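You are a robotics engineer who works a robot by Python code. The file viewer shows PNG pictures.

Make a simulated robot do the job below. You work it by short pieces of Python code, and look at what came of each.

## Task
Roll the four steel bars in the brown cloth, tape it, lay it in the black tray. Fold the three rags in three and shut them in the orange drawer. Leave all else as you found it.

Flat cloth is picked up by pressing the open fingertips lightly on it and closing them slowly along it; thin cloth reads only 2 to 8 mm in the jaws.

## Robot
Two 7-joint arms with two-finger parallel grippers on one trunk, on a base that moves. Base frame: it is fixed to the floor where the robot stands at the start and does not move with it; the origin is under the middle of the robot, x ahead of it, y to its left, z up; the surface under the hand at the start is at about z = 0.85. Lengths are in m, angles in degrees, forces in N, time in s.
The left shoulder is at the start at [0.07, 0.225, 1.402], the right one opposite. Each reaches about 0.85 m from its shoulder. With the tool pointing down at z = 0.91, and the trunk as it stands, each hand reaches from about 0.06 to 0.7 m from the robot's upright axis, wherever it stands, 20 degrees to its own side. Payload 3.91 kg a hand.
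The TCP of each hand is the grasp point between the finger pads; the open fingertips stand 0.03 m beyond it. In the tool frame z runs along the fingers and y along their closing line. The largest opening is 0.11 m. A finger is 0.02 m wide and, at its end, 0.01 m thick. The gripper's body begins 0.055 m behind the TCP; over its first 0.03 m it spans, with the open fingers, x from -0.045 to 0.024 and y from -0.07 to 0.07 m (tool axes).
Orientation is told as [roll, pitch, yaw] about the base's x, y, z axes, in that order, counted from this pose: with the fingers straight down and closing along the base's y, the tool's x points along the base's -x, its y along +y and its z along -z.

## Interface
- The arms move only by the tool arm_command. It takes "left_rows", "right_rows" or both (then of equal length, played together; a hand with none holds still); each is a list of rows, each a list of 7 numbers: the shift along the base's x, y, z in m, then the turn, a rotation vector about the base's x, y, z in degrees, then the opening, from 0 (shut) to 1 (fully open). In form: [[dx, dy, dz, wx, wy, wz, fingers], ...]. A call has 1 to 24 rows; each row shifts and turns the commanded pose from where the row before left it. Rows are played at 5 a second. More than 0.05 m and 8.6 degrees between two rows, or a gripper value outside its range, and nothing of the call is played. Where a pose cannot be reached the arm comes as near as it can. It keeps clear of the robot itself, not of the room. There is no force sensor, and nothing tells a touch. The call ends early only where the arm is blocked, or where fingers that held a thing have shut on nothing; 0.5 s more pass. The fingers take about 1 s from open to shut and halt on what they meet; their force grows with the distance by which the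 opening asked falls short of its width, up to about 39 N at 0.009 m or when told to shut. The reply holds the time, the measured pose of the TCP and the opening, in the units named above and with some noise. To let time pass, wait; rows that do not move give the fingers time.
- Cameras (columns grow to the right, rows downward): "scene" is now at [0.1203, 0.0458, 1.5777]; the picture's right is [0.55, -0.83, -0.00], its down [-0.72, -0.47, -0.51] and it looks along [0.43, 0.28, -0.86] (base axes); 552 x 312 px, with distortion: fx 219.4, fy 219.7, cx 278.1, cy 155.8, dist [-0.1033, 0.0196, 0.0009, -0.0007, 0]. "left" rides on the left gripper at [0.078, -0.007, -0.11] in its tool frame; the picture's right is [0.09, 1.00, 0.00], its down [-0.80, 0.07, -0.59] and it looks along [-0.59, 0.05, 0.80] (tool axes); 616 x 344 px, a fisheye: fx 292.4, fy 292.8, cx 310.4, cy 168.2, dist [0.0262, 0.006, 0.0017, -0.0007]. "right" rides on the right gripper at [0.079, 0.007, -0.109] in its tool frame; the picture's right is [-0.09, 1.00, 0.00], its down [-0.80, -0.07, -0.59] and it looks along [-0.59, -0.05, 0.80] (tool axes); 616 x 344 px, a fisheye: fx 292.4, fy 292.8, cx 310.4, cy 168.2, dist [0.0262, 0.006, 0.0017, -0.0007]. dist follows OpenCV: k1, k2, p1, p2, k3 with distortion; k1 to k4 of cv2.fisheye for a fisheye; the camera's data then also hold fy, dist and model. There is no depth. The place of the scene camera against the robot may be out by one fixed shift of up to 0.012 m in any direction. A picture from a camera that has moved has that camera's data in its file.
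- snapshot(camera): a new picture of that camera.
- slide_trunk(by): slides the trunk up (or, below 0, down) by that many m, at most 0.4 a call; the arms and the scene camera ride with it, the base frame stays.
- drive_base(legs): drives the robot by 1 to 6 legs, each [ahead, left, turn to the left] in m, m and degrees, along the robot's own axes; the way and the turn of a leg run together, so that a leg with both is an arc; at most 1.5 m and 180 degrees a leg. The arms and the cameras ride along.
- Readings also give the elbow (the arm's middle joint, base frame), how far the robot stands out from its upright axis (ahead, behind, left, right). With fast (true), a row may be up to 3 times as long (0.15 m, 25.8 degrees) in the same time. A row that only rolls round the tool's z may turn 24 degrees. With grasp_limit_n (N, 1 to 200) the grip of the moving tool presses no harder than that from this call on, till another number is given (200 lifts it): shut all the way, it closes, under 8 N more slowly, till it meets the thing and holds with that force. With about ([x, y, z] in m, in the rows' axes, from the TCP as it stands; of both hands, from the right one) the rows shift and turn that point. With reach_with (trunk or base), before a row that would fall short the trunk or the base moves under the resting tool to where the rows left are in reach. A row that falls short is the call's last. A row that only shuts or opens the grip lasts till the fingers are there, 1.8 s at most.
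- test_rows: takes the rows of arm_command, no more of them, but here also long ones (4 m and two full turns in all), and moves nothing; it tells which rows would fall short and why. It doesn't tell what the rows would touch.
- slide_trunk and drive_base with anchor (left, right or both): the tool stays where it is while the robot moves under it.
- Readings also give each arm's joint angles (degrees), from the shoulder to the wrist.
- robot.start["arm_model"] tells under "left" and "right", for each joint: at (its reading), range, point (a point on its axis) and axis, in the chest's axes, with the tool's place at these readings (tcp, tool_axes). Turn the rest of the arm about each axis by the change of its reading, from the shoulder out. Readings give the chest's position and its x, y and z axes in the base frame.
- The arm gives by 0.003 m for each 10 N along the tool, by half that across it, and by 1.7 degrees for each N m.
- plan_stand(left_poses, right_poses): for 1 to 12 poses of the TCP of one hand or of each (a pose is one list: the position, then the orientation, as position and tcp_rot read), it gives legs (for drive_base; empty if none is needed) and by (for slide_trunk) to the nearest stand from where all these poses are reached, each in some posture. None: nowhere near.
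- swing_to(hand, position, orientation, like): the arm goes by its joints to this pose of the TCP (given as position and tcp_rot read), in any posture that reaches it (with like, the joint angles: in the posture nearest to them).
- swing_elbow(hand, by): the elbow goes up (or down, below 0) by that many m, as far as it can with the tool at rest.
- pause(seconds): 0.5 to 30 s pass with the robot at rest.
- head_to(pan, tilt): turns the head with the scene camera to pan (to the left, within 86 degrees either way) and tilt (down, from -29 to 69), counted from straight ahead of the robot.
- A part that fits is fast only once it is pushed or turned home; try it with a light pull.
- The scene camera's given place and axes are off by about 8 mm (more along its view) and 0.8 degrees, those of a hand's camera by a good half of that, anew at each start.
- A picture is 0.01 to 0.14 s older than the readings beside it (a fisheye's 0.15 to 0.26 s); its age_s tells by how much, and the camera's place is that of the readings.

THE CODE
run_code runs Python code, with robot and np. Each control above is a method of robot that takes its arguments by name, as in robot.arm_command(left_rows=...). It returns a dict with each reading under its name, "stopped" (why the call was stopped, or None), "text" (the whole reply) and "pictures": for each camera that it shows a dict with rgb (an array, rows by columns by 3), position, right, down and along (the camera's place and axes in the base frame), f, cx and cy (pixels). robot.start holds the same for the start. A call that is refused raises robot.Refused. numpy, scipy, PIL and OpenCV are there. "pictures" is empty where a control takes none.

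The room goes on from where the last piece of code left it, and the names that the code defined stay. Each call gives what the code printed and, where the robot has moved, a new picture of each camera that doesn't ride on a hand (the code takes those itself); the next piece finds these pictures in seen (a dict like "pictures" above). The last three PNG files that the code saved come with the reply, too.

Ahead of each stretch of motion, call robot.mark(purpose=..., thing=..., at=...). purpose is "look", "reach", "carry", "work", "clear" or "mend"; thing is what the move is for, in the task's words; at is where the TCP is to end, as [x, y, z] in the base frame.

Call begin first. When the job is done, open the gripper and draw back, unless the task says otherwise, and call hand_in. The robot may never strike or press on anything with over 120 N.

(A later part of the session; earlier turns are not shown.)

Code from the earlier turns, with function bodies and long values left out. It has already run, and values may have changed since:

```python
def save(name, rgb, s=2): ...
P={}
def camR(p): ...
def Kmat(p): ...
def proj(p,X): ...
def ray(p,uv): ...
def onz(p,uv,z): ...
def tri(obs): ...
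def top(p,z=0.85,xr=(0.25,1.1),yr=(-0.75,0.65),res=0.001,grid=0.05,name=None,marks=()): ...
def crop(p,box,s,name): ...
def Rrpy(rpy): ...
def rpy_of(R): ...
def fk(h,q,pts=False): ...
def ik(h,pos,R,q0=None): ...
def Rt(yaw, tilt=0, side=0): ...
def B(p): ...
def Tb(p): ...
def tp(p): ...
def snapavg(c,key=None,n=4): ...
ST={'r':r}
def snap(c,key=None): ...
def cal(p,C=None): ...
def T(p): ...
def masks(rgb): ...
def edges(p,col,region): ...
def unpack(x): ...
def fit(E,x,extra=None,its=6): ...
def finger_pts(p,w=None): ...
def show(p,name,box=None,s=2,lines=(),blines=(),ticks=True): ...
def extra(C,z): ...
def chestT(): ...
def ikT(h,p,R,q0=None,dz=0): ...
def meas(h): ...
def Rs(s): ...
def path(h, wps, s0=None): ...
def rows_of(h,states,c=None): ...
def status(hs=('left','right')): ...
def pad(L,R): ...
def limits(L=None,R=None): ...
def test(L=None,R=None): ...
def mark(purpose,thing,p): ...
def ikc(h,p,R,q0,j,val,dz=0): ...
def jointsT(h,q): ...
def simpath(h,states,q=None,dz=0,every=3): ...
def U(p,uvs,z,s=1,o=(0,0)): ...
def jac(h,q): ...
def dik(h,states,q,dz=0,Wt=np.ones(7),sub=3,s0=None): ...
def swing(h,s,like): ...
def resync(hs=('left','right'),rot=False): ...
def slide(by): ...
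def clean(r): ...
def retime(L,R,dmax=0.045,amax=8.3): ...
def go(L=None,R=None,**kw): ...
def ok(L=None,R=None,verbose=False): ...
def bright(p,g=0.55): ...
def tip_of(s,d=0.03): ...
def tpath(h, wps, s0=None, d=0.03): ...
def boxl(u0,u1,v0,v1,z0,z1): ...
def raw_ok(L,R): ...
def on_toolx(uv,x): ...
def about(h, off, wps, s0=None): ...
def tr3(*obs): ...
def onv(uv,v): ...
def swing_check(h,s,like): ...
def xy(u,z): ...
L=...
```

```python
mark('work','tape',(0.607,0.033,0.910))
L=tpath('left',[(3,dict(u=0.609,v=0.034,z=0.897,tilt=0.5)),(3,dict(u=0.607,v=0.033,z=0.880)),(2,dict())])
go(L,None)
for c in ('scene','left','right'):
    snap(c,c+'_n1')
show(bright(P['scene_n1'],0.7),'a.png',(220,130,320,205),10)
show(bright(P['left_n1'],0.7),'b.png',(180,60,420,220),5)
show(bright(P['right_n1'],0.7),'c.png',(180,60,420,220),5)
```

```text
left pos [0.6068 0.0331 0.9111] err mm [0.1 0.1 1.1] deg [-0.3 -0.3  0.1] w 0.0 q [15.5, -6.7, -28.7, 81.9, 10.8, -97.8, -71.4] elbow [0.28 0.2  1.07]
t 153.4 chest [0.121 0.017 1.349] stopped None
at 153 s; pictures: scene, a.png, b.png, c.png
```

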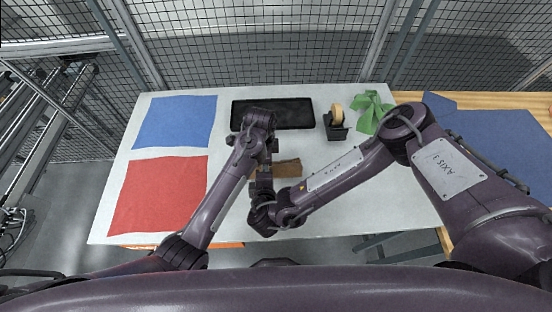

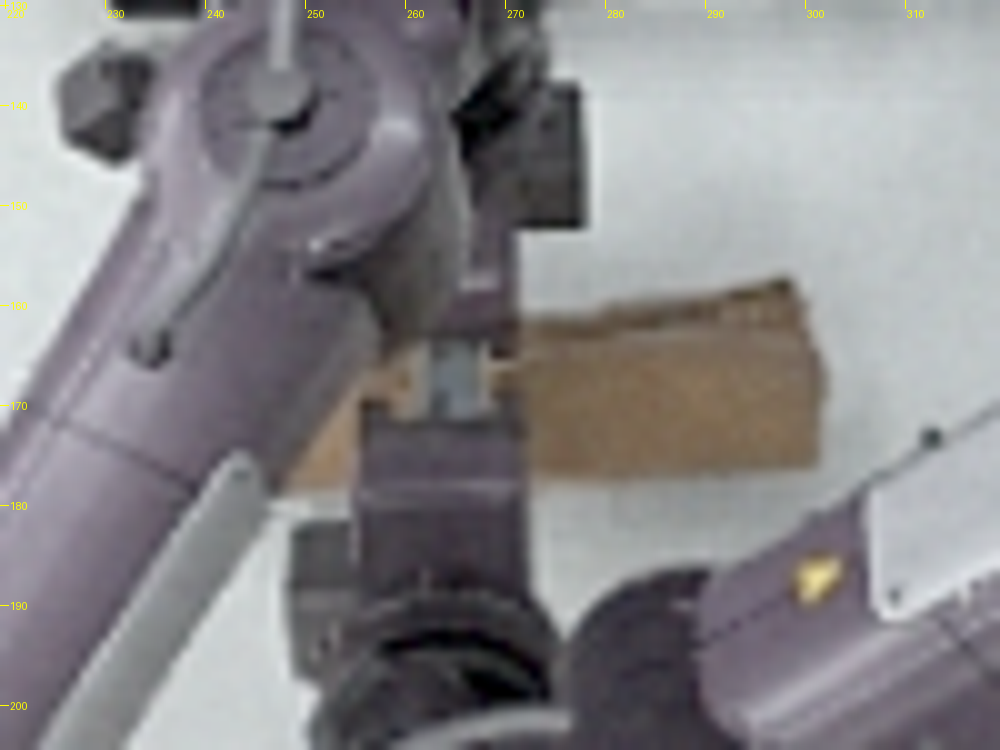

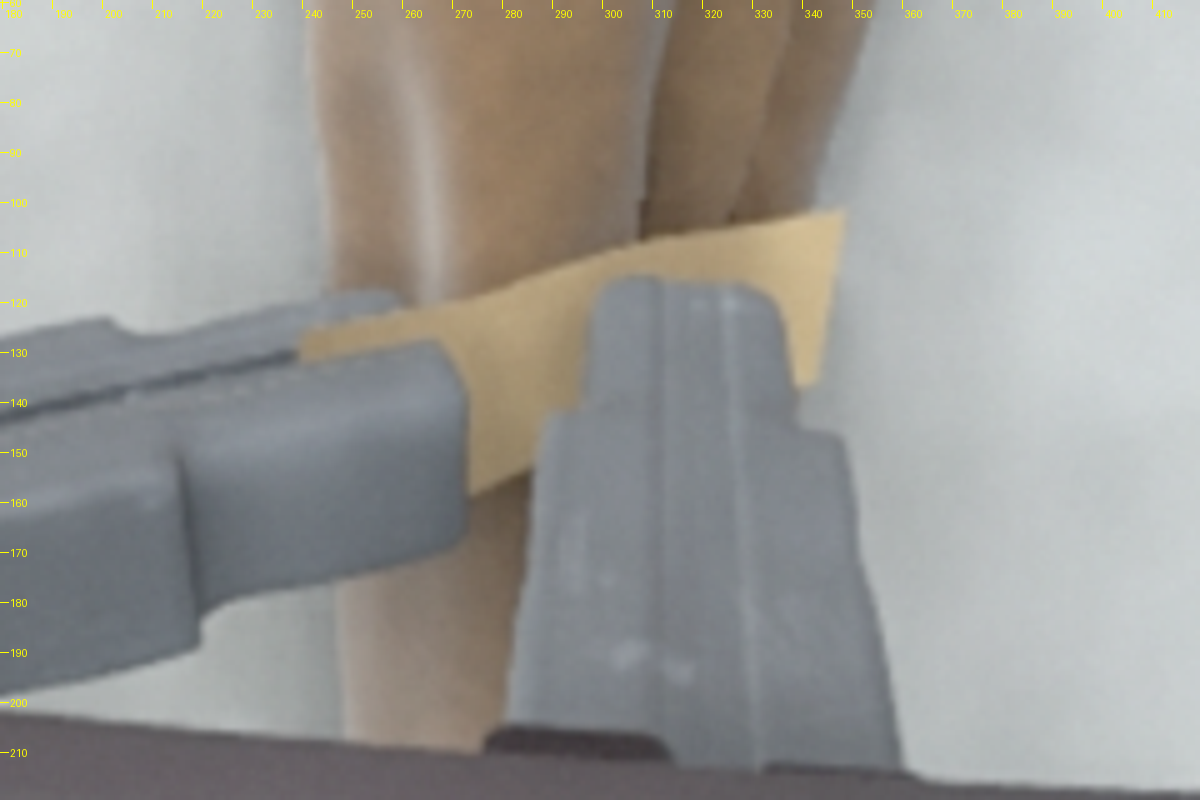

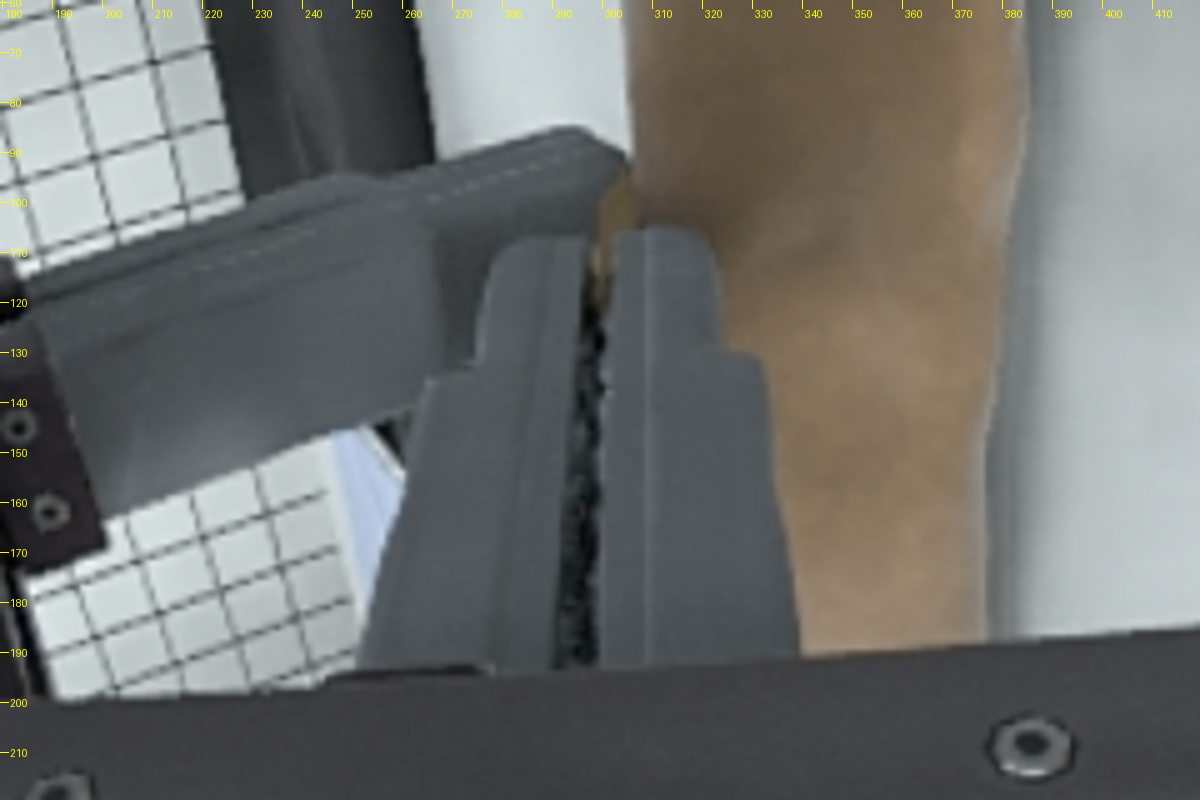

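```python
L=tpath('left',[(2,dict(z=0.8768)),(1,dict())])
go(L,None)
for c in ('left','right'):
    snap(c,c+'_n2')
show(bright(P['left_n2'],0.7),'b.png',(180,60,420,220),5)
show(bright(P['right_n2'],0.7),'c.png',(180,60,420,220),5)
```

```text
left pos [0.6068 0.033  0.908 ] err mm [0.  0.  1.2] deg [-0.2 -0.2  0.1] w 0.0 q [15.4, -6.7, -28.7, 81.5, 10.8, -97.4, -71.4] elbow [0.28 0.2  1.07]
t 154.1 chest [0.121 0.017 1.349] stopped None
at 154 s; pictures: scene, b.png, c.png
```

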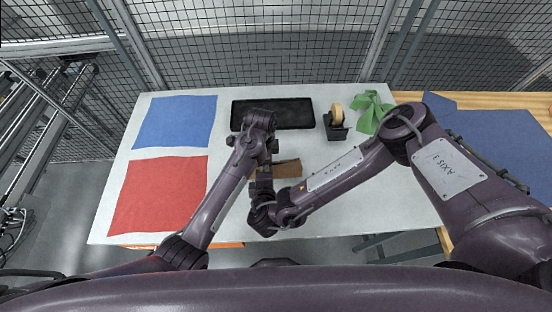

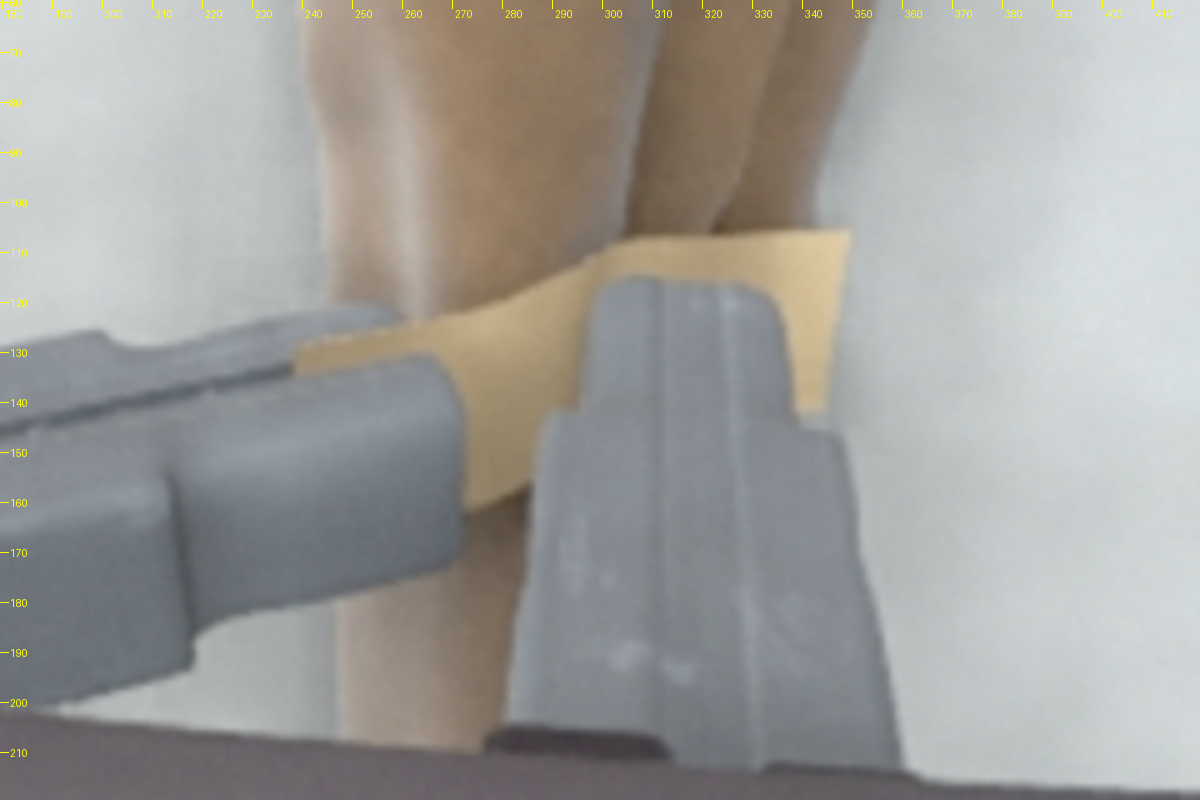

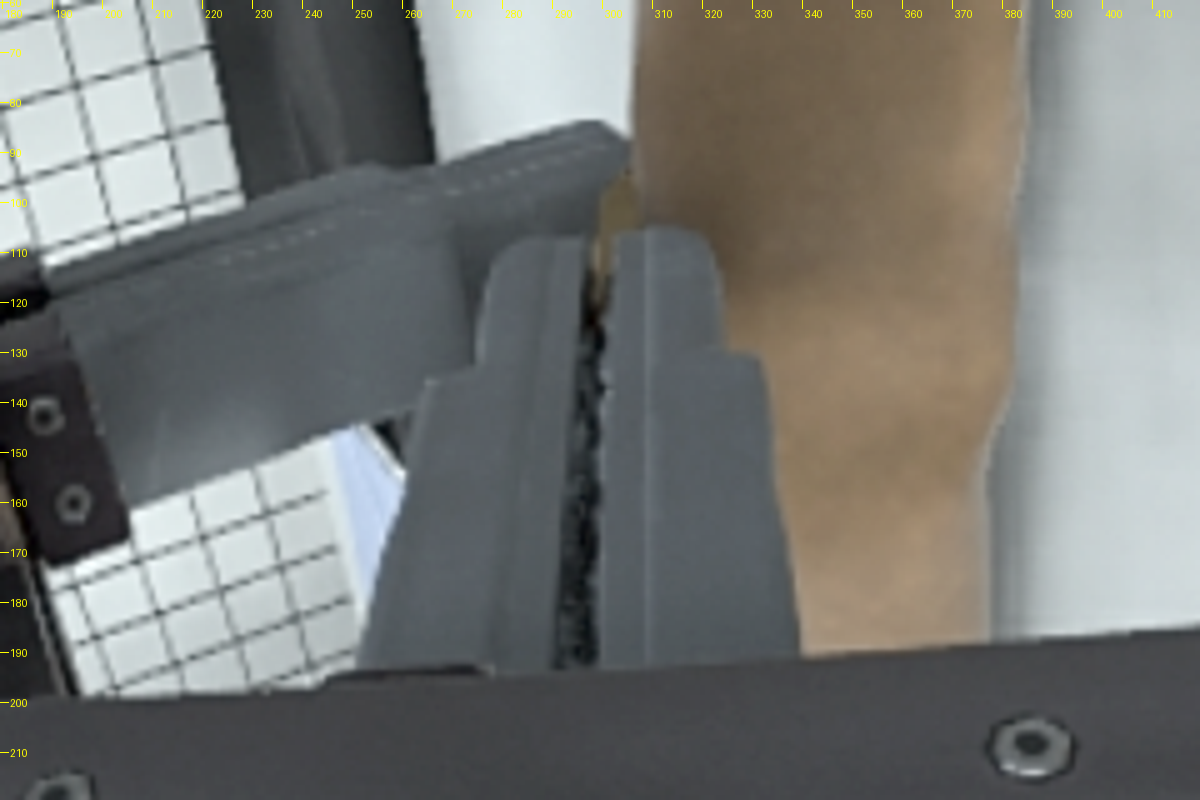

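```python
L=tpath('left',[(2,dict(z=0.8728)),(1,dict())])
go(L,None)
for c in ('left','right'):
    snap(c,c+'_n3')
show(bright(P['left_n3'],0.7),'b.png',(180,60,420,220),5)
show(bright(P['right_n3'],0.7),'c.png',(180,60,420,220),5)
```

```text
left pos [0.6061 0.0325 0.9041] err mm [-0.6 -0.5  1.3] deg [-0.3 -0.3  0.1] w 0.0 q [15.3, -6.8, -28.7, 81.0, 10.7, -96.8, -71.3] elbow [0.28 0.2  1.07]
t 155.0 chest [0.121 0.017 1.349] stopped None
at 155 s; pictures: scene, b.png, c.png
```

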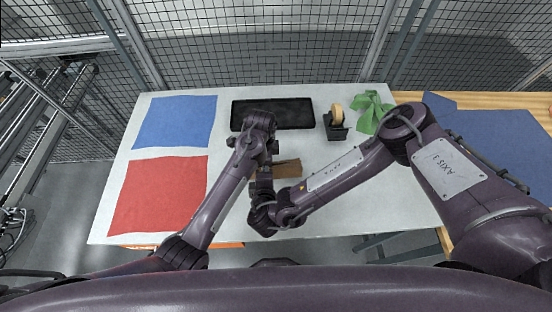

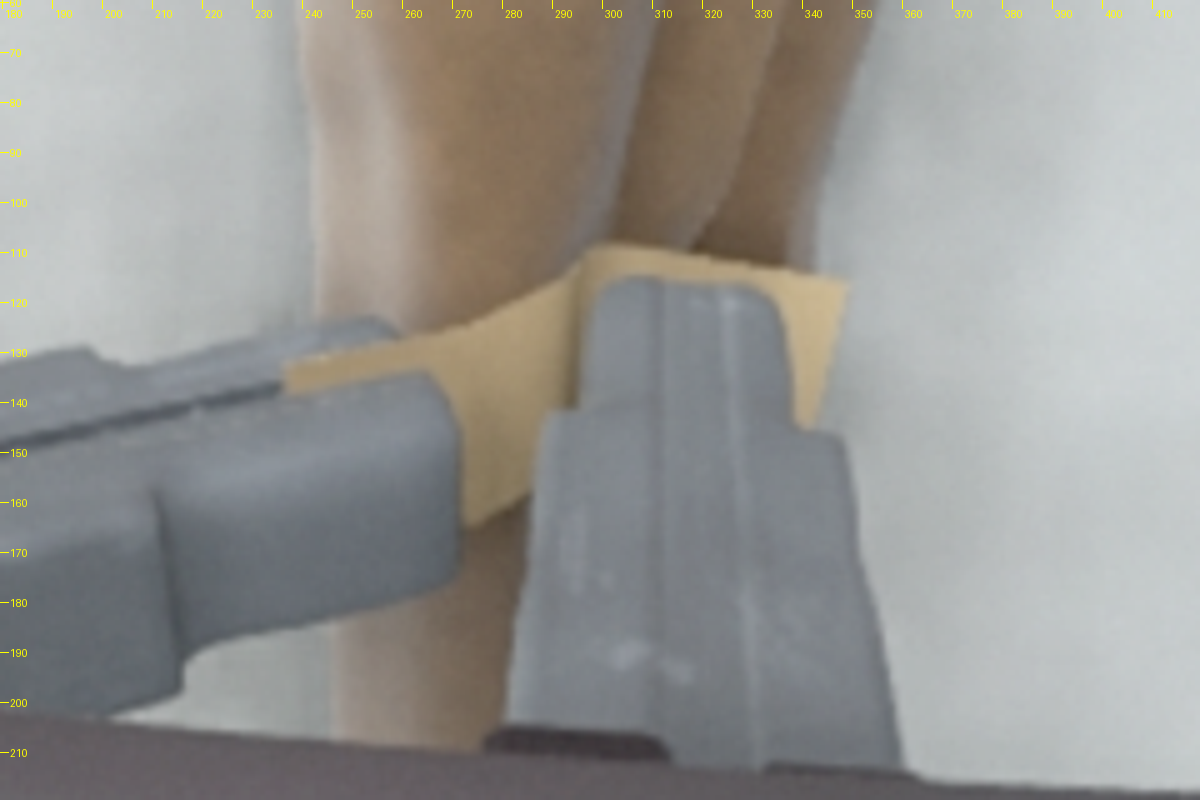

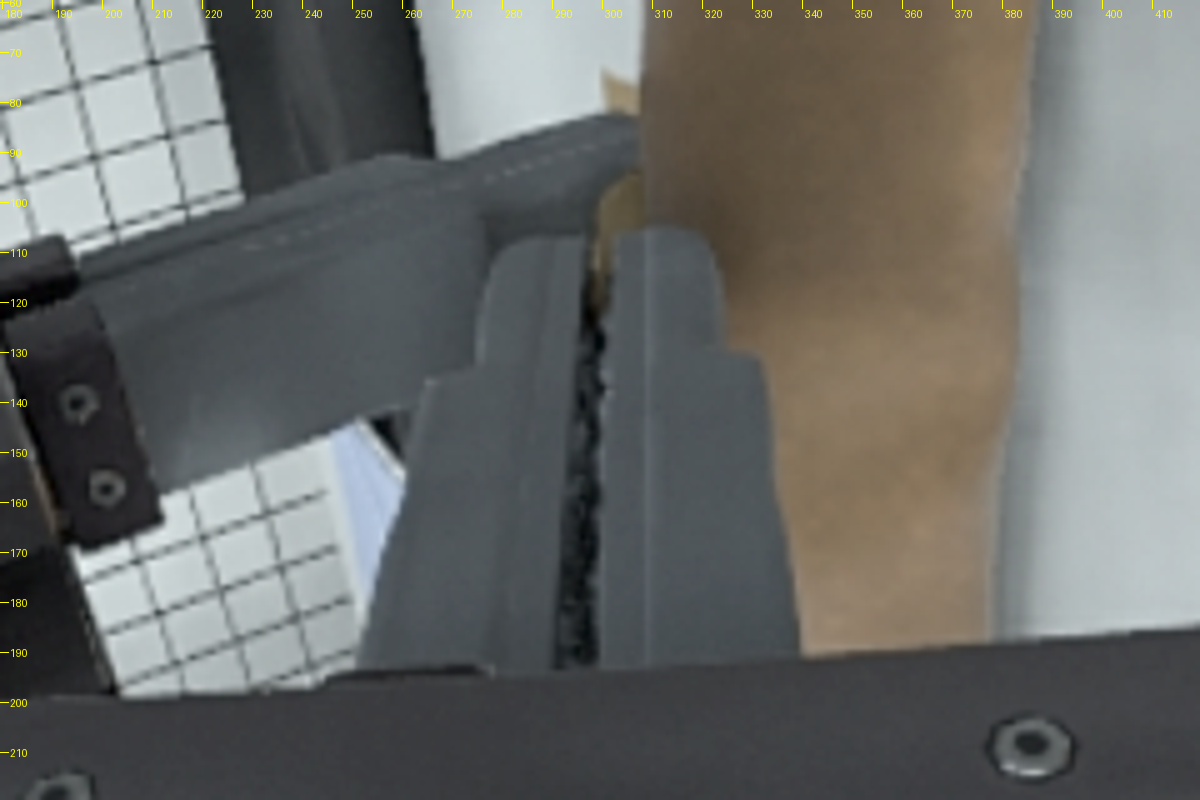

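```python
L=tpath('left',[(3,dict(u=0.6085,z=0.8675)),(1,dict())])
R=tpath('right',[(3,dict(du=0.003,dz=-0.001)),(1,dict())])
go(L,R)
for c in ('left','right'):
    snap(c,c+'_n4')
show(bright(P['left_n4'],0.7),'b.png',(180,60,420,220),5)
show(bright(P['right_n4'],0.7),'c.png',(180,60,420,220),5)
```

```text
left pos [0.6078 0.0324 0.9006] err mm [-0.5 -0.6  3.1] deg [-0.3 -0.3 -0. ] w 0.0 q [15.4, -7.0, -28.4, 80.1, 10.6, -96.1, -71.4] elbow [0.28 0.2  1.07]
right pos [0.5577 0.0326 0.9085] err mm [ 0.2 -0.4  0.4] deg [-0.2  0.6  0.2] w 0.0015 q [68.6, 8.4, -133.3, 96.9, 9.0, -86.0, 33.6] elbow [ 0.46 -0.24  1.23]
t 156.1 chest [0.121 0.017 1.349] stopped None
at 157 s; pictures: scene, b.png, c.png
```

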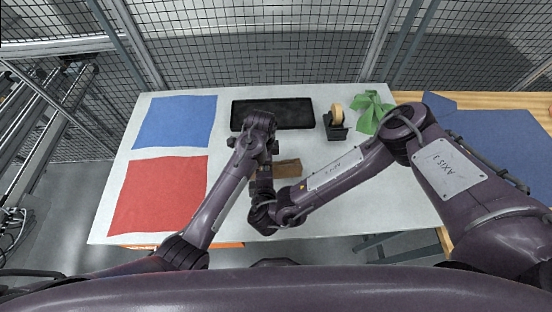

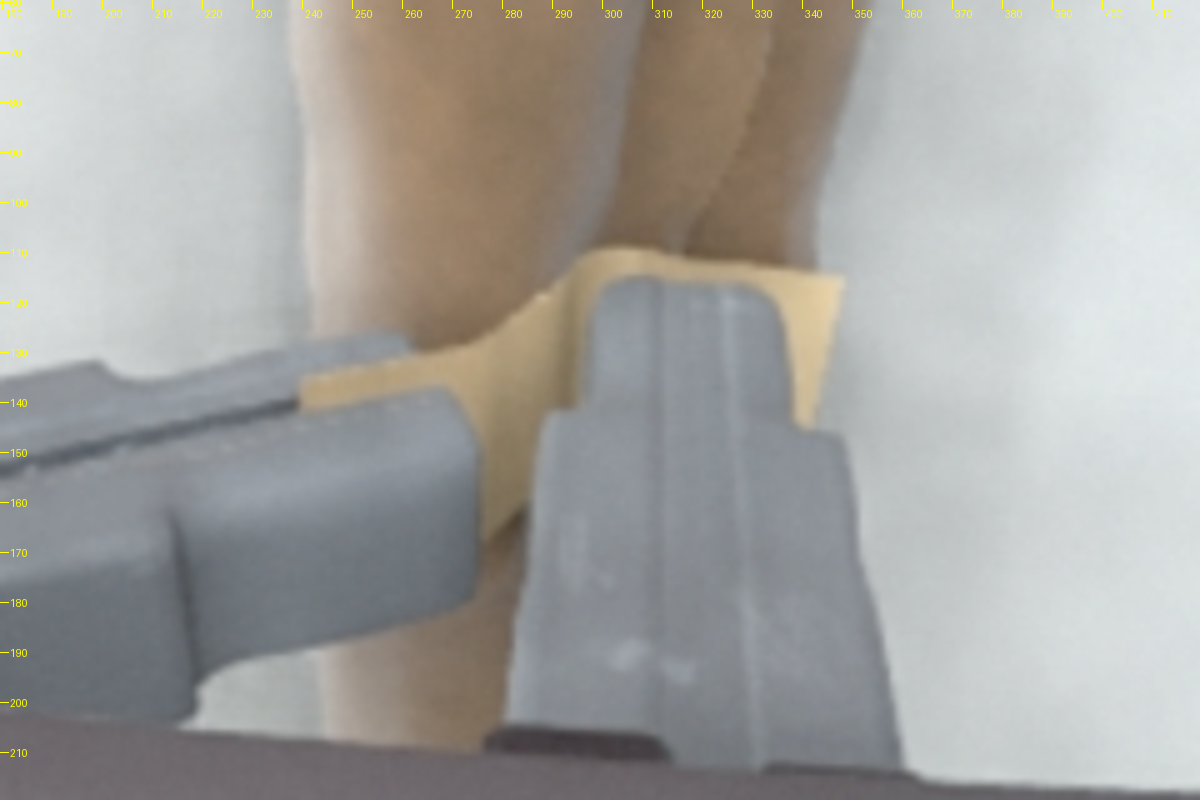

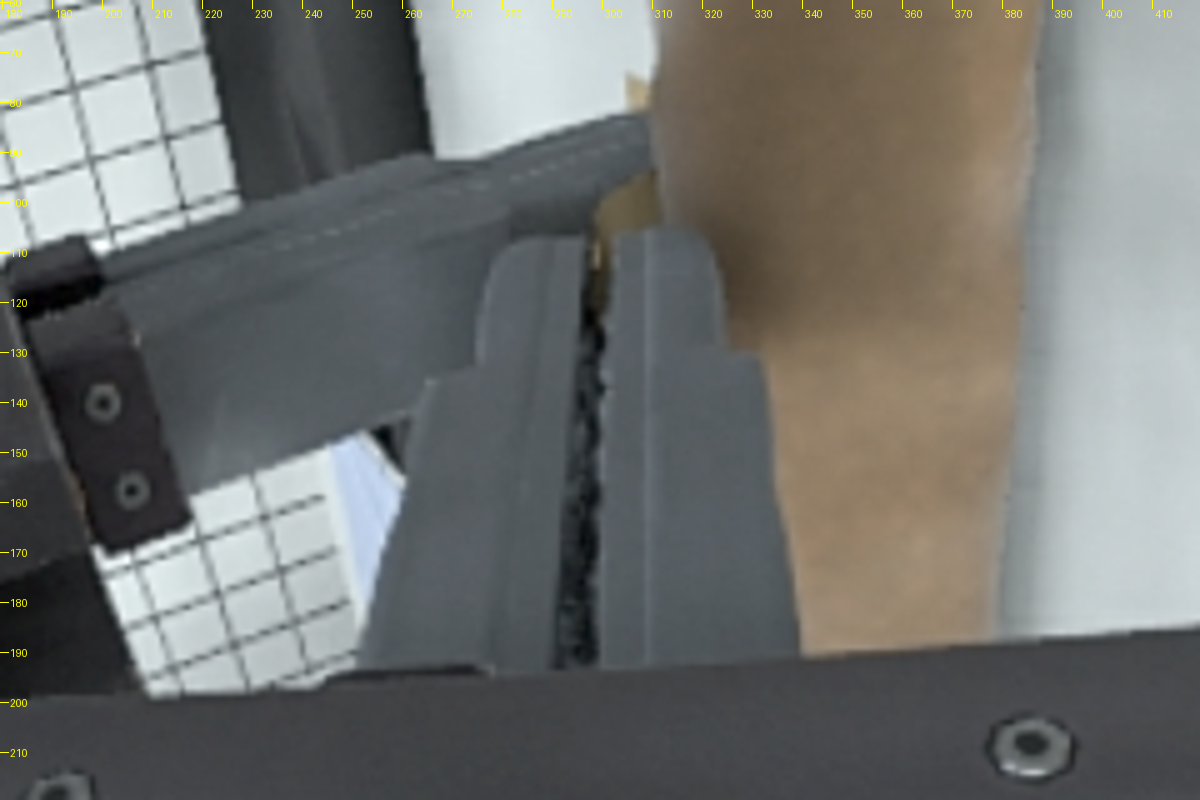

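```python
mark('clear','tape',(0.52,0.033,0.922))
R=tpath('right',[(3,dict(du=0.001,dz=0.0045,w=0.014)),(1,dict()),(5,dict(u=0.548,z=0.906))])
go(None,R)
for c in ('left','right'):
    snap(c,c+'_n5')
show(bright(P['left_n5'],0.7),'b.png',(160,60,400,220),5)
show(bright(P['right_n5'],0.7),'c.png',(180,60,420,220),5)
```

```text
right pos [0.5213 0.0327 0.9209] err mm [-0.2 -0.3  0.8] deg [-0.2  0.3  0.2] w 0.0144 q [69.5, 7.0, -135.5, 102.5, 9.8, -92.3, 35.1] elbow [ 0.46 -0.23  1.23]
t 158.9 chest [0.12  0.017 1.349] stopped None
at 159 s; pictures: scene, b.png, c.png
```

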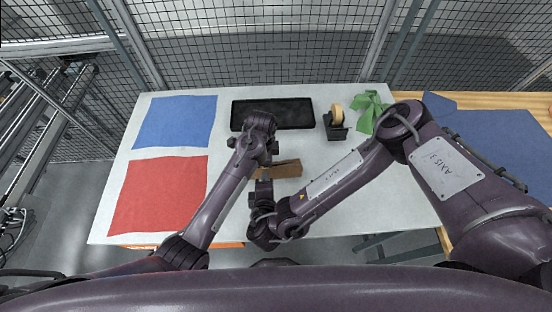

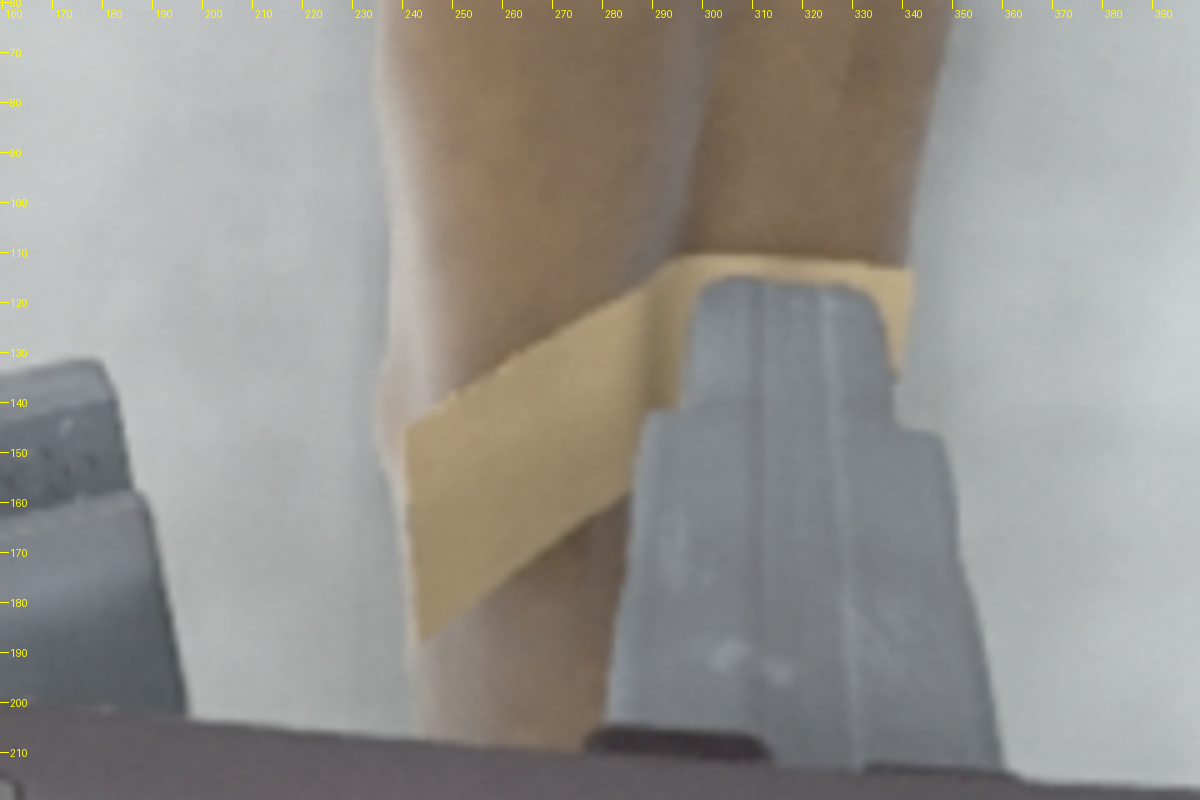

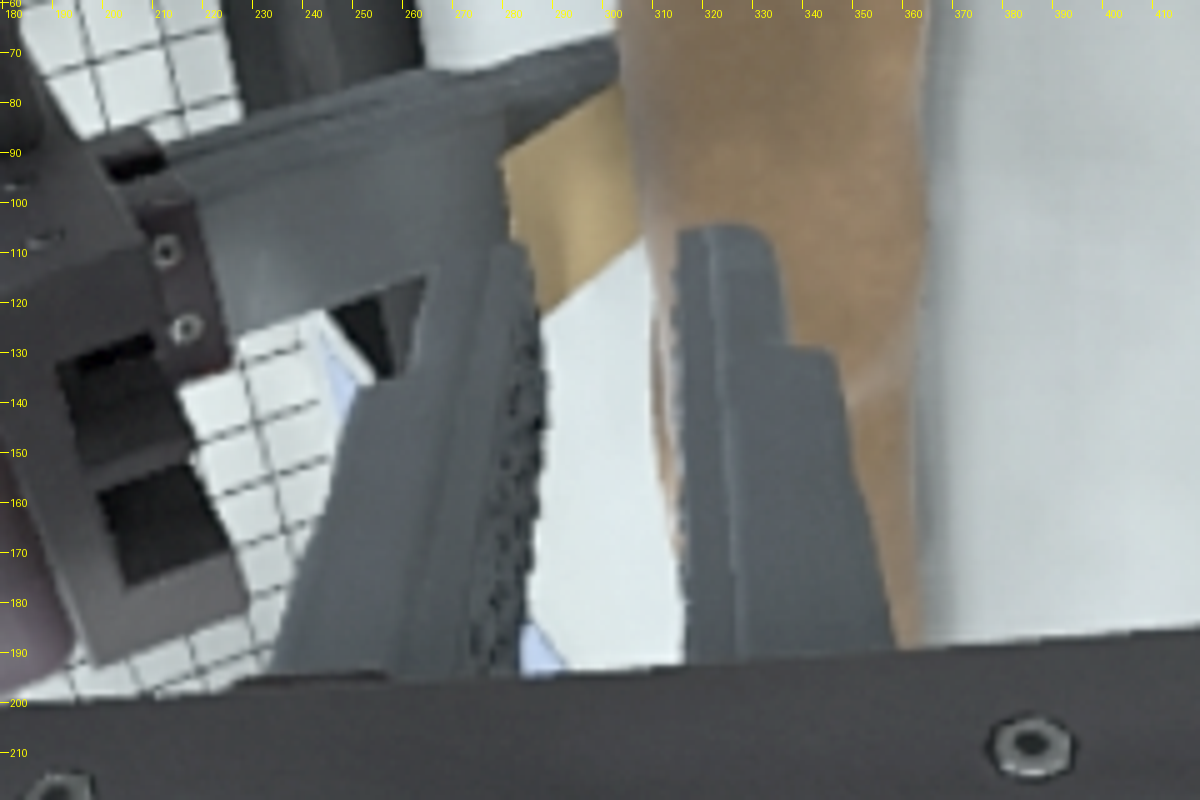

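```python
print(tr3(('left_n5',(240.5,145.5)),('right_n5',(288,123))))
print(tr3(('left_n5',(243.5,188)),('right_n5',(279.5,91.5))))
# silhouettes of the roll in right cam: rays in the u-z plane
for key,pts in (('right_n5',[(304,75),(307,100),(363,100),(362,150)]),('left_n5',[(237,110),(295,105),(341,105),(289,116),(295,110)])):
    p=T(P[key])
    for uv in pts:
        print(key,uv,[U(P[key],[uv],z)[0].round(4) for z in (0.855,0.87,0.882)])
```

```text
[0.5731 0.0437 0.9041] [array([-0. , -0.1]), array([-0., -0.])]
[0.57314356 0.04365492 0.90414506]
[0.5738 0.0217 0.9064] [array([0.1, 0.2]), array([0.1, 0.1])]
[0.57384297 0.02173149 0.90644448]
right_n5 (304, 75) [array([0.6453, 0.0409, 0.855 ]), array([0.614 , 0.0297, 0.87  ]), array([0.5889, 0.0207, 0.882 ])]
right_n5 (307, 100) [array([0.6442, 0.0651, 0.855 ]), array([0.613 , 0.0506, 0.87  ]), array([0.588 , 0.0389, 0.882 ])]
right_n5 (363, 100) [array([0.5596, 0.0364, 0.855 ]), array([0.54  , 0.0258, 0.87  ]), array([0.5244, 0.0173, 0.882 ])]
right_n5 (362, 150) [array([0.5602, 0.076 , 0.855 ]), array([0.5405, 0.0599, 0.87  ]), array([0.5248, 0.0471, 0.882 ])]
left_n5 (237, 110) [array([0.5609, 0.036 , 0.855 ]), array([0.5644, 0.0434, 0.87  ]), array([0.5672, 0.0493, 0.882 ])]
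left_n5 (295, 105) [array([0.5946, 0.0414, 0.855 ]), array([0.5948, 0.0483, 0.87  ]), array([0.5949, 0.0538, 0.882 ])]
left_n5 (341, 105) [array([0.6207, 0.0438, 0.855 ]), array([0.6183, 0.0504, 0.87  ]), array([0.6164, 0.0557, 0.882 ])]
left_n5 (289, 116) [array([0.5915, 0.0341, 0.855 ]), array([0.592 , 0.0417, 0.87  ]), array([0.5924, 0.0478, 0.882 ])]
left_n5 (295, 110) [array([0.5948, 0.0382, 0.855 ]), array([0.5949, 0.0454, 0.87  ]), array([0.5951, 0.0512, 0.882 ])]
at 159 s; pictures: none, as the robot has not moved
```

```python
mark('work','tape',(0.558,0.033,0.902))
R=tpath('right',[(3,dict(u=0.560,z=0.920,w=0.0)),(3,dict(u=0.581,z=0.914)),(4,dict(u=0.585,z=0.888)),(1,dict())])
go(None,R)
status()
for c in ('left','right'):
    snap(c,c+'_n6')
show(bright(P['left_n6'],0.7),'b.png',(160,60,400,220),5)
show(bright(P['right_n6'],0.7),'c.png',(180,60,420,220),5)
```

```text
right pos [0.5586 0.0329 0.9037] err mm [ 0.1 -0.1  1.6] deg [-0.1  0.4  0.3] w 0.0 q [68.3, 7.7, -134.1, 95.8, 9.4, -85.6, 34.0] elbow [ 0.46 -0.23  1.23]
t 161.3 chest [0.12  0.017 1.35 ] stopped None
left pos [0.6076 0.0326 0.8983] err mm [-0.7 -0.4  0.8] deg [-0.2 -0.3  0.1] w 0.0 q [15.4, -7.0, -28.4, 79.8, 10.5, -95.7, -71.4] elbow [0.28 0.2  1.07]
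right pos [0.5586 0.0329 0.9037] err mm [ 0.1 -0.1  1.6] deg [-0.1  0.4  0.3] w 0.0 q [68.3, 7.7, -134.1, 95.8, 9.4, -85.6, 34.0] elbow [ 0.46 -0.23  1.23]
t 161.3 chest [0.12  0.017 1.35 ] stopped None
at 161 s; pictures: scene, b.png, c.png
```

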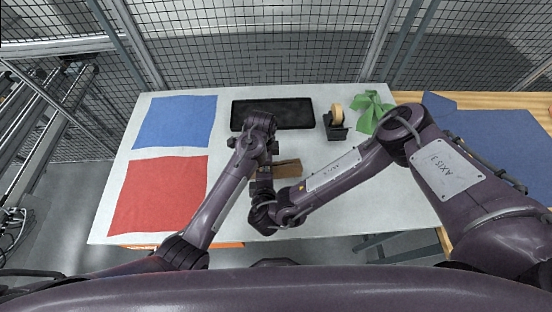

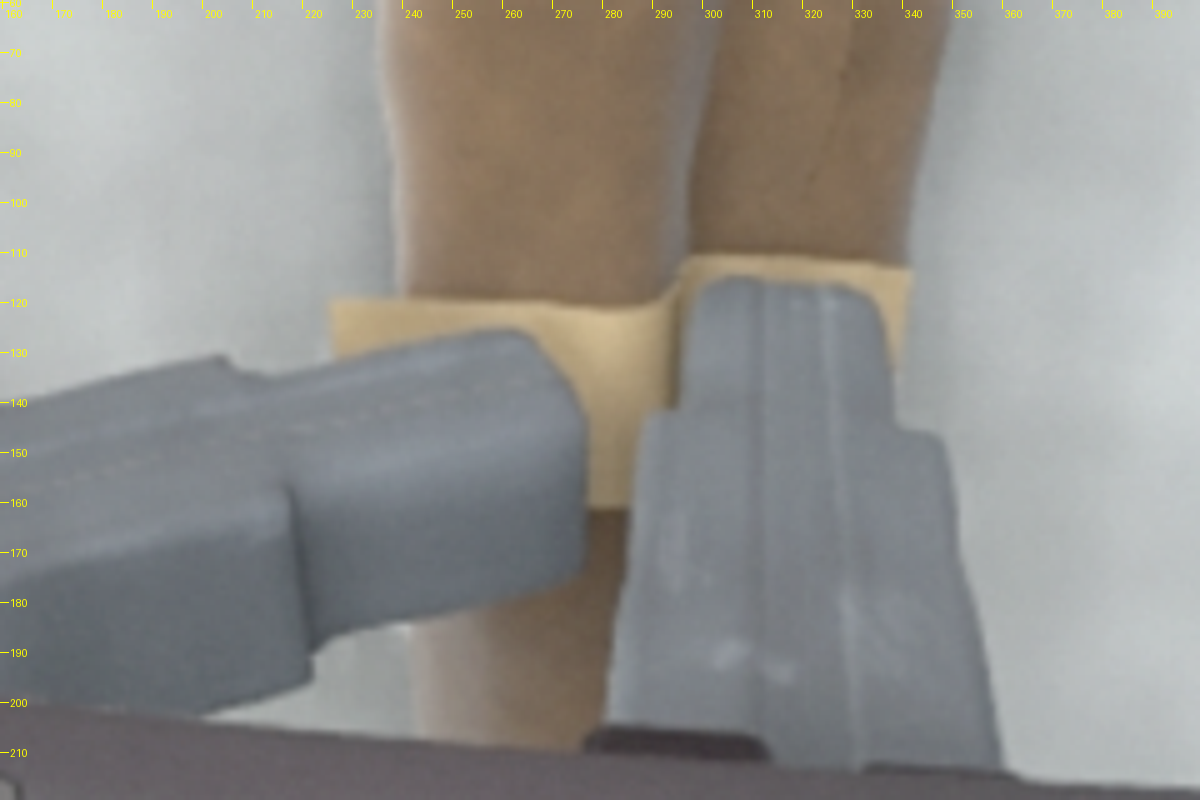

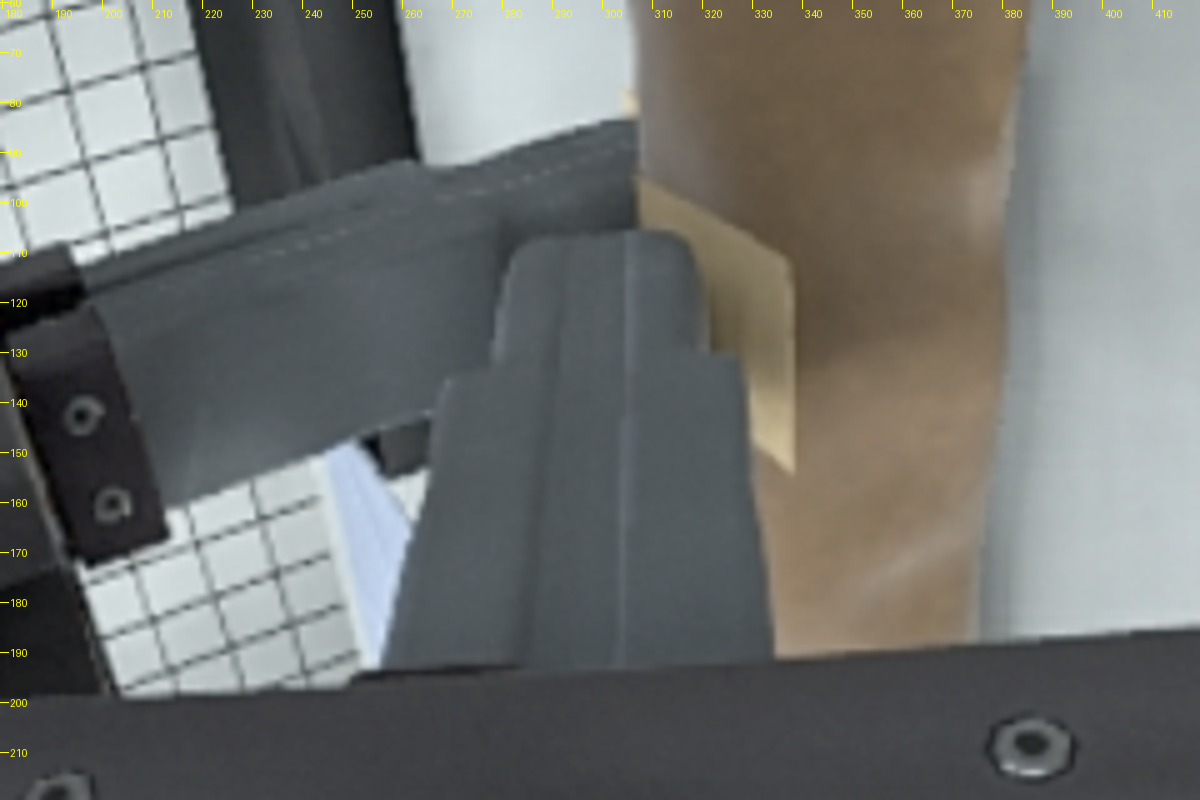

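```python
L=tpath('left',[(2,dict(dz=-0.002)),(2,dict())])
R=tpath('right',[(2,dict(dz=-0.002)),(2,dict())])
go(L,R)
mark('clear','tape',(0.52,0.0,0.93))
R=tpath('right',[(2,dict(u=0.578,z=0.903)),(4,dict(u=0.545,v=0.010,z=0.915))])
go(None,R)
status()
for c in ('left','right'):
    snap(c,c+'_n7')
show(bright(P['left_n7'],0.7),'b.png',(160,60,400,220),5)
show(bright(P['right_n7'],0.7),'c.png',(180,60,420,220),5)
```

```text
left pos [0.6075 0.0322 0.8977] err mm [-0.7 -0.8  2.2] deg [-0.2 -0.3  0.1] w 0.0 q [15.5, -7.1, -28.3, 79.4, 10.5, -95.6, -71.4] elbow [0.28 0.2  1.07]
right pos [0.5587 0.033  0.9032] err mm [ 0.2 -0.   3.1] deg [-0.1  0.1  0.1] w 0.0 q [68.3, 7.4, -134.3, 95.4, 9.6, -85.7, 34.2] elbow [ 0.46 -0.23  1.23]
t 162.2 chest [0.12  0.017 1.35 ] stopped None
right pos [0.5187 0.0095 0.9301] err mm [ 0.2 -0.5  1. ] deg [-0.2  0.5  0.3] w 0.0 q [72.9, 9.5, -138.3, 107.3, 10.4, -92.6, 36.7] elbow [ 0.47 -0.24  1.25]
t 163.9 chest [0.12  0.016 1.349] stopped None
left pos [0.6077 0.0323 0.8974] err mm [-0.5 -0.7  1.9] deg [-0.2 -0.3  0.1] w 0.0 q [15.4, -7.1, -28.3, 79.6, 10.5, -95.6, -71.4] elbow [0.28 0.2  1.07]
right pos [0.5187 0.0095 0.9301] err mm [ 0.2 -0.5  1. ] deg [-0.2  0.5  0.3] w 0.0 q [72.9, 9.5, -138.3, 107.3, 10.4, -92.6, 36.7] elbow [ 0.47 -0.24  1.25]
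t 163.9 chest [0.12  0.016 1.349] stopped None
at 164 s; pictures: scene, b.png, c.png
```

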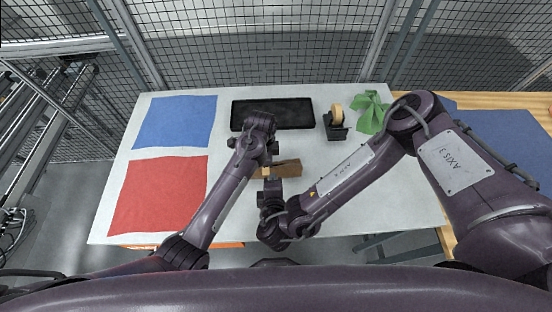

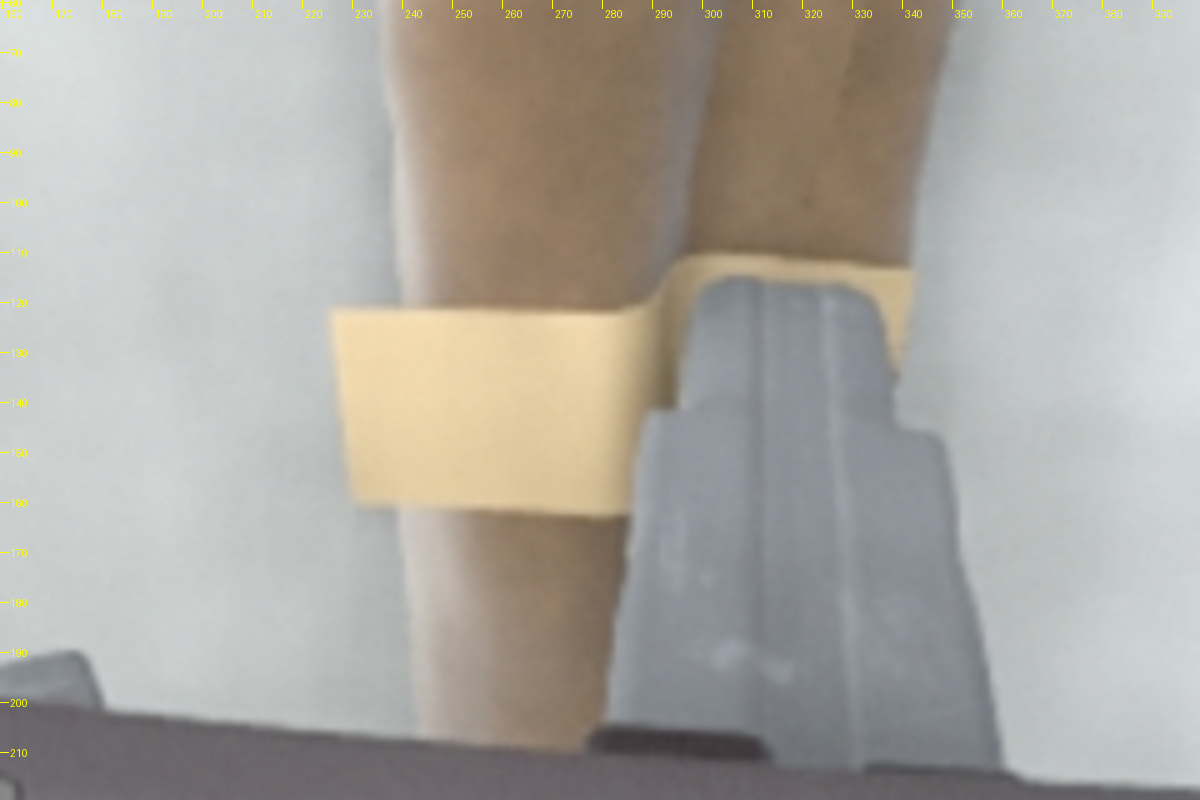

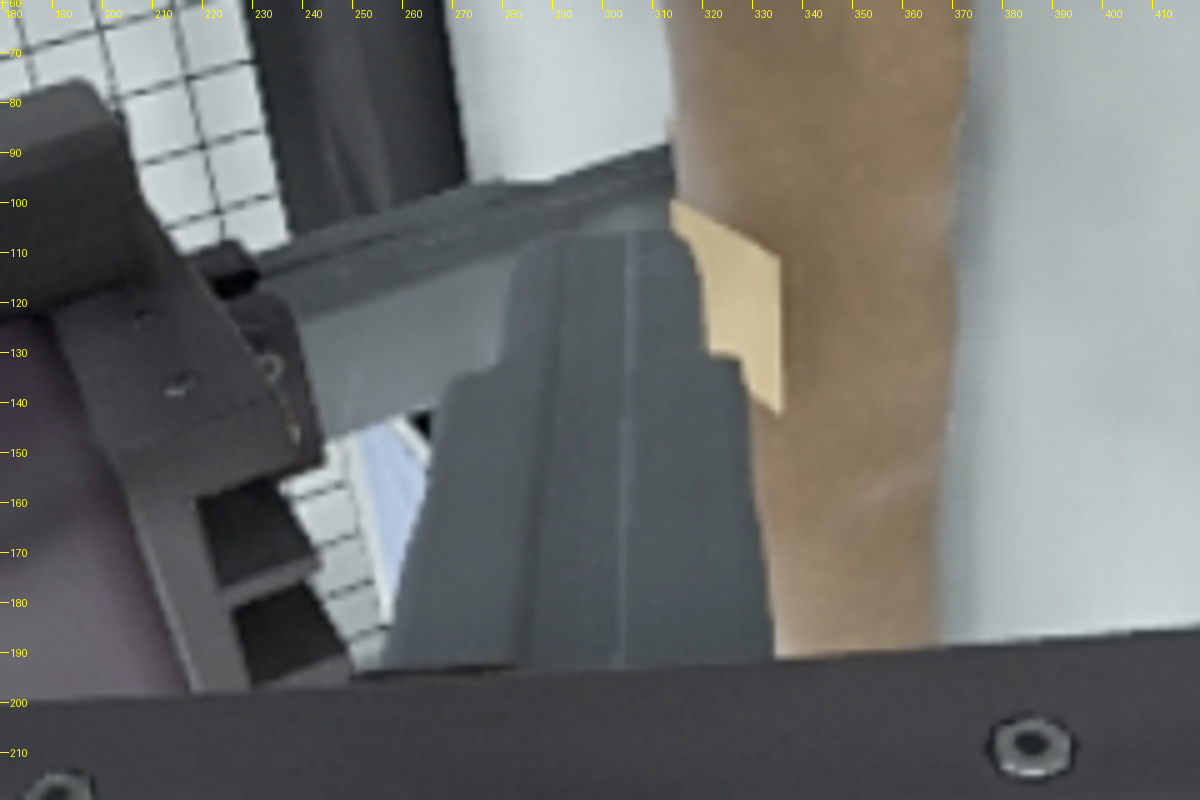

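```python
print(ST['r']['text'][:2500])
R=tpath('right',[(4,dict(u=0.54,v=-0.07,z=0.935,tilt=60,w=0.01)),(5,dict(u=0.57,v=-0.17,z=0.97,tilt=45,w=0.026))])
print(ok(None,R))
for uu,vv,tl in [(0.82,0.0,0),(0.82,0.0,8),(0.825,0.01,12),(0.83,0.01,16),(0.83,0.02,20)]:
    L=path('left',[(2,dict(z=0.925)),(2,dict(u=0.595,v=0.029,z=0.883)),(4,dict(u=0.62,z=0.93,tilt=tl*0.3)),(8,dict(u=uu-0.02,v=vv,z=0.935,tilt=tl)),(4,dict(u=uu,z=0.89))])
    t=robot.test_rows(left_rows=rows_of('left',L)) if 'rows_of' in globals() else None
    print(uu,vv,tl,ok(L,None))
```

```text
t: 163.9
left_position: [0.6026, -0.085, 0.8974]
left_tcp_rot: [0.8, -0.2, -101.0]
left_gripper_width: 0.0
left_joint angles: [15.4, -7.1, -28.3, 79.6, 10.5, -95.6, -71.4]
left_elbow: [0.314, 0.138, 1.0681]
right_position: [0.5109, -0.0903, 0.9301]
right_tcp_rot: [-61.5, 0.2, 79.2]
right_gripper_width: 0.0
right_joint angles: [72.9, 9.5, -138.3, 107.3, 10.4, -92.6, 36.7]
right_elbow: [0.411, -0.329, 1.248]
right joints allow a turn about the tool's z of: [160.0, -110.0]
trunk travel left (down, up): [-0.845, 0.095]
robot x, y, heading: [0.1168, -0.0032, -11.1]
stands out: [0.55, 0.26, 0.29, 0.33]
chest position: [0.1213, -0.007, 1.3494]
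chest axes: [[0.9817, -0.1905, -0.0034], [0.1905, 0.9817, 0.0003], [0.0033, -0.0009, 1.0]]
head pan, tilt: [-3.1, 60.1]
right hand would fall short: row 8, 9 (row 8: joint 3 at its end (1 is at the shoulder); short by 0.024 m and 4.0 degrees; another posture of the arm reaches the last pos
Traceback (most recent call last):
  File "code96", line 6, in <module>
    t=robot.test_rows(left_rows=rows_of('left',L)) if 'rows_of' in globals() else None
      ~~~~~~~~~~~~~~~^^^^^^^^^^^^^^^^^^^^^^^^^^^^^
Refused: a row must be a list of 7 entries
at 164 s; pictures: scene
```

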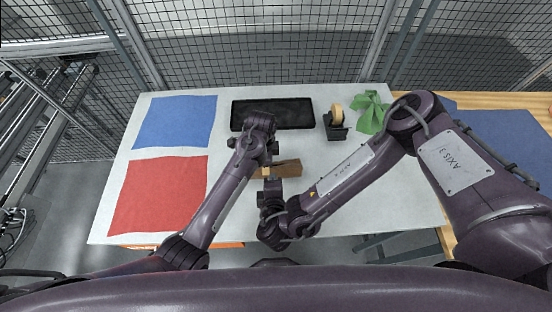

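```python
for uu,vv,tl in [(0.82,0.0,0),(0.82,0.0,8),(0.825,0.01,12),(0.83,0.01,16),(0.83,0.02,20)]:
    L=path('left',[(2,dict(z=0.925)),(2,dict(u=0.595,v=0.029,z=0.883)),(4,dict(u=0.62,z=0.93,tilt=tl*0.3)),(8,dict(u=uu-0.02,v=vv,z=0.935,tilt=tl)),(4,dict(u=uu,z=0.89))])
    print(uu,vv,tl,ok(L,None))
print([ (j['range']) for j in robot.start['arm_model']['right']['joints']] if 'joints' in robot.start['arm_model']['right'] else robot.start['arm_model']['right'].keys())
```

```text
0.82 0.0 0 left hand would fall short: row 8, 9, 10, 11, 12, 13, 14, 15, 16, 17, 18, 19, 20 (row 8: the arm would meet the robot's body; short by 0.009 m and 0.0 degrees; no clear p
0.82 0.0 8 left hand would fall short: row 10, 11, 12, 13, 14, 15, 16, 17, 18, 19, 20 (row 10: the arm would meet the robot's body; short by 0.022 m and 1.0 degrees; the last pose i
0.825 0.01 12 left hand would fall short: row 10, 11, 12, 13, 14, 15, 16, 17, 18, 19, 20 (row 10: the arm would meet the robot's body; short by 0.008 m and 0.0 degrees; the last pose i
0.83 0.01 16 left hand would fall short: row 17, 18, 19, 20 (row 17: the arm is stretched; short by 0.009 m and 0.0 degrees; the last pose is in reach with the trunk moved by -0.1 m; 
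0.83 0.02 20 left hand would fall short: row 19, 20 (row 19: the arm is stretched; short by 0.015 m and 0.0 degrees; the last pose is in reach with the trunk moved by -0.05 m; with re
dict_keys(['at', 'range', 'point', 'axis', 'slides', 'tcp', 'tool_axes'])
at 164 s; pictures: scene
```

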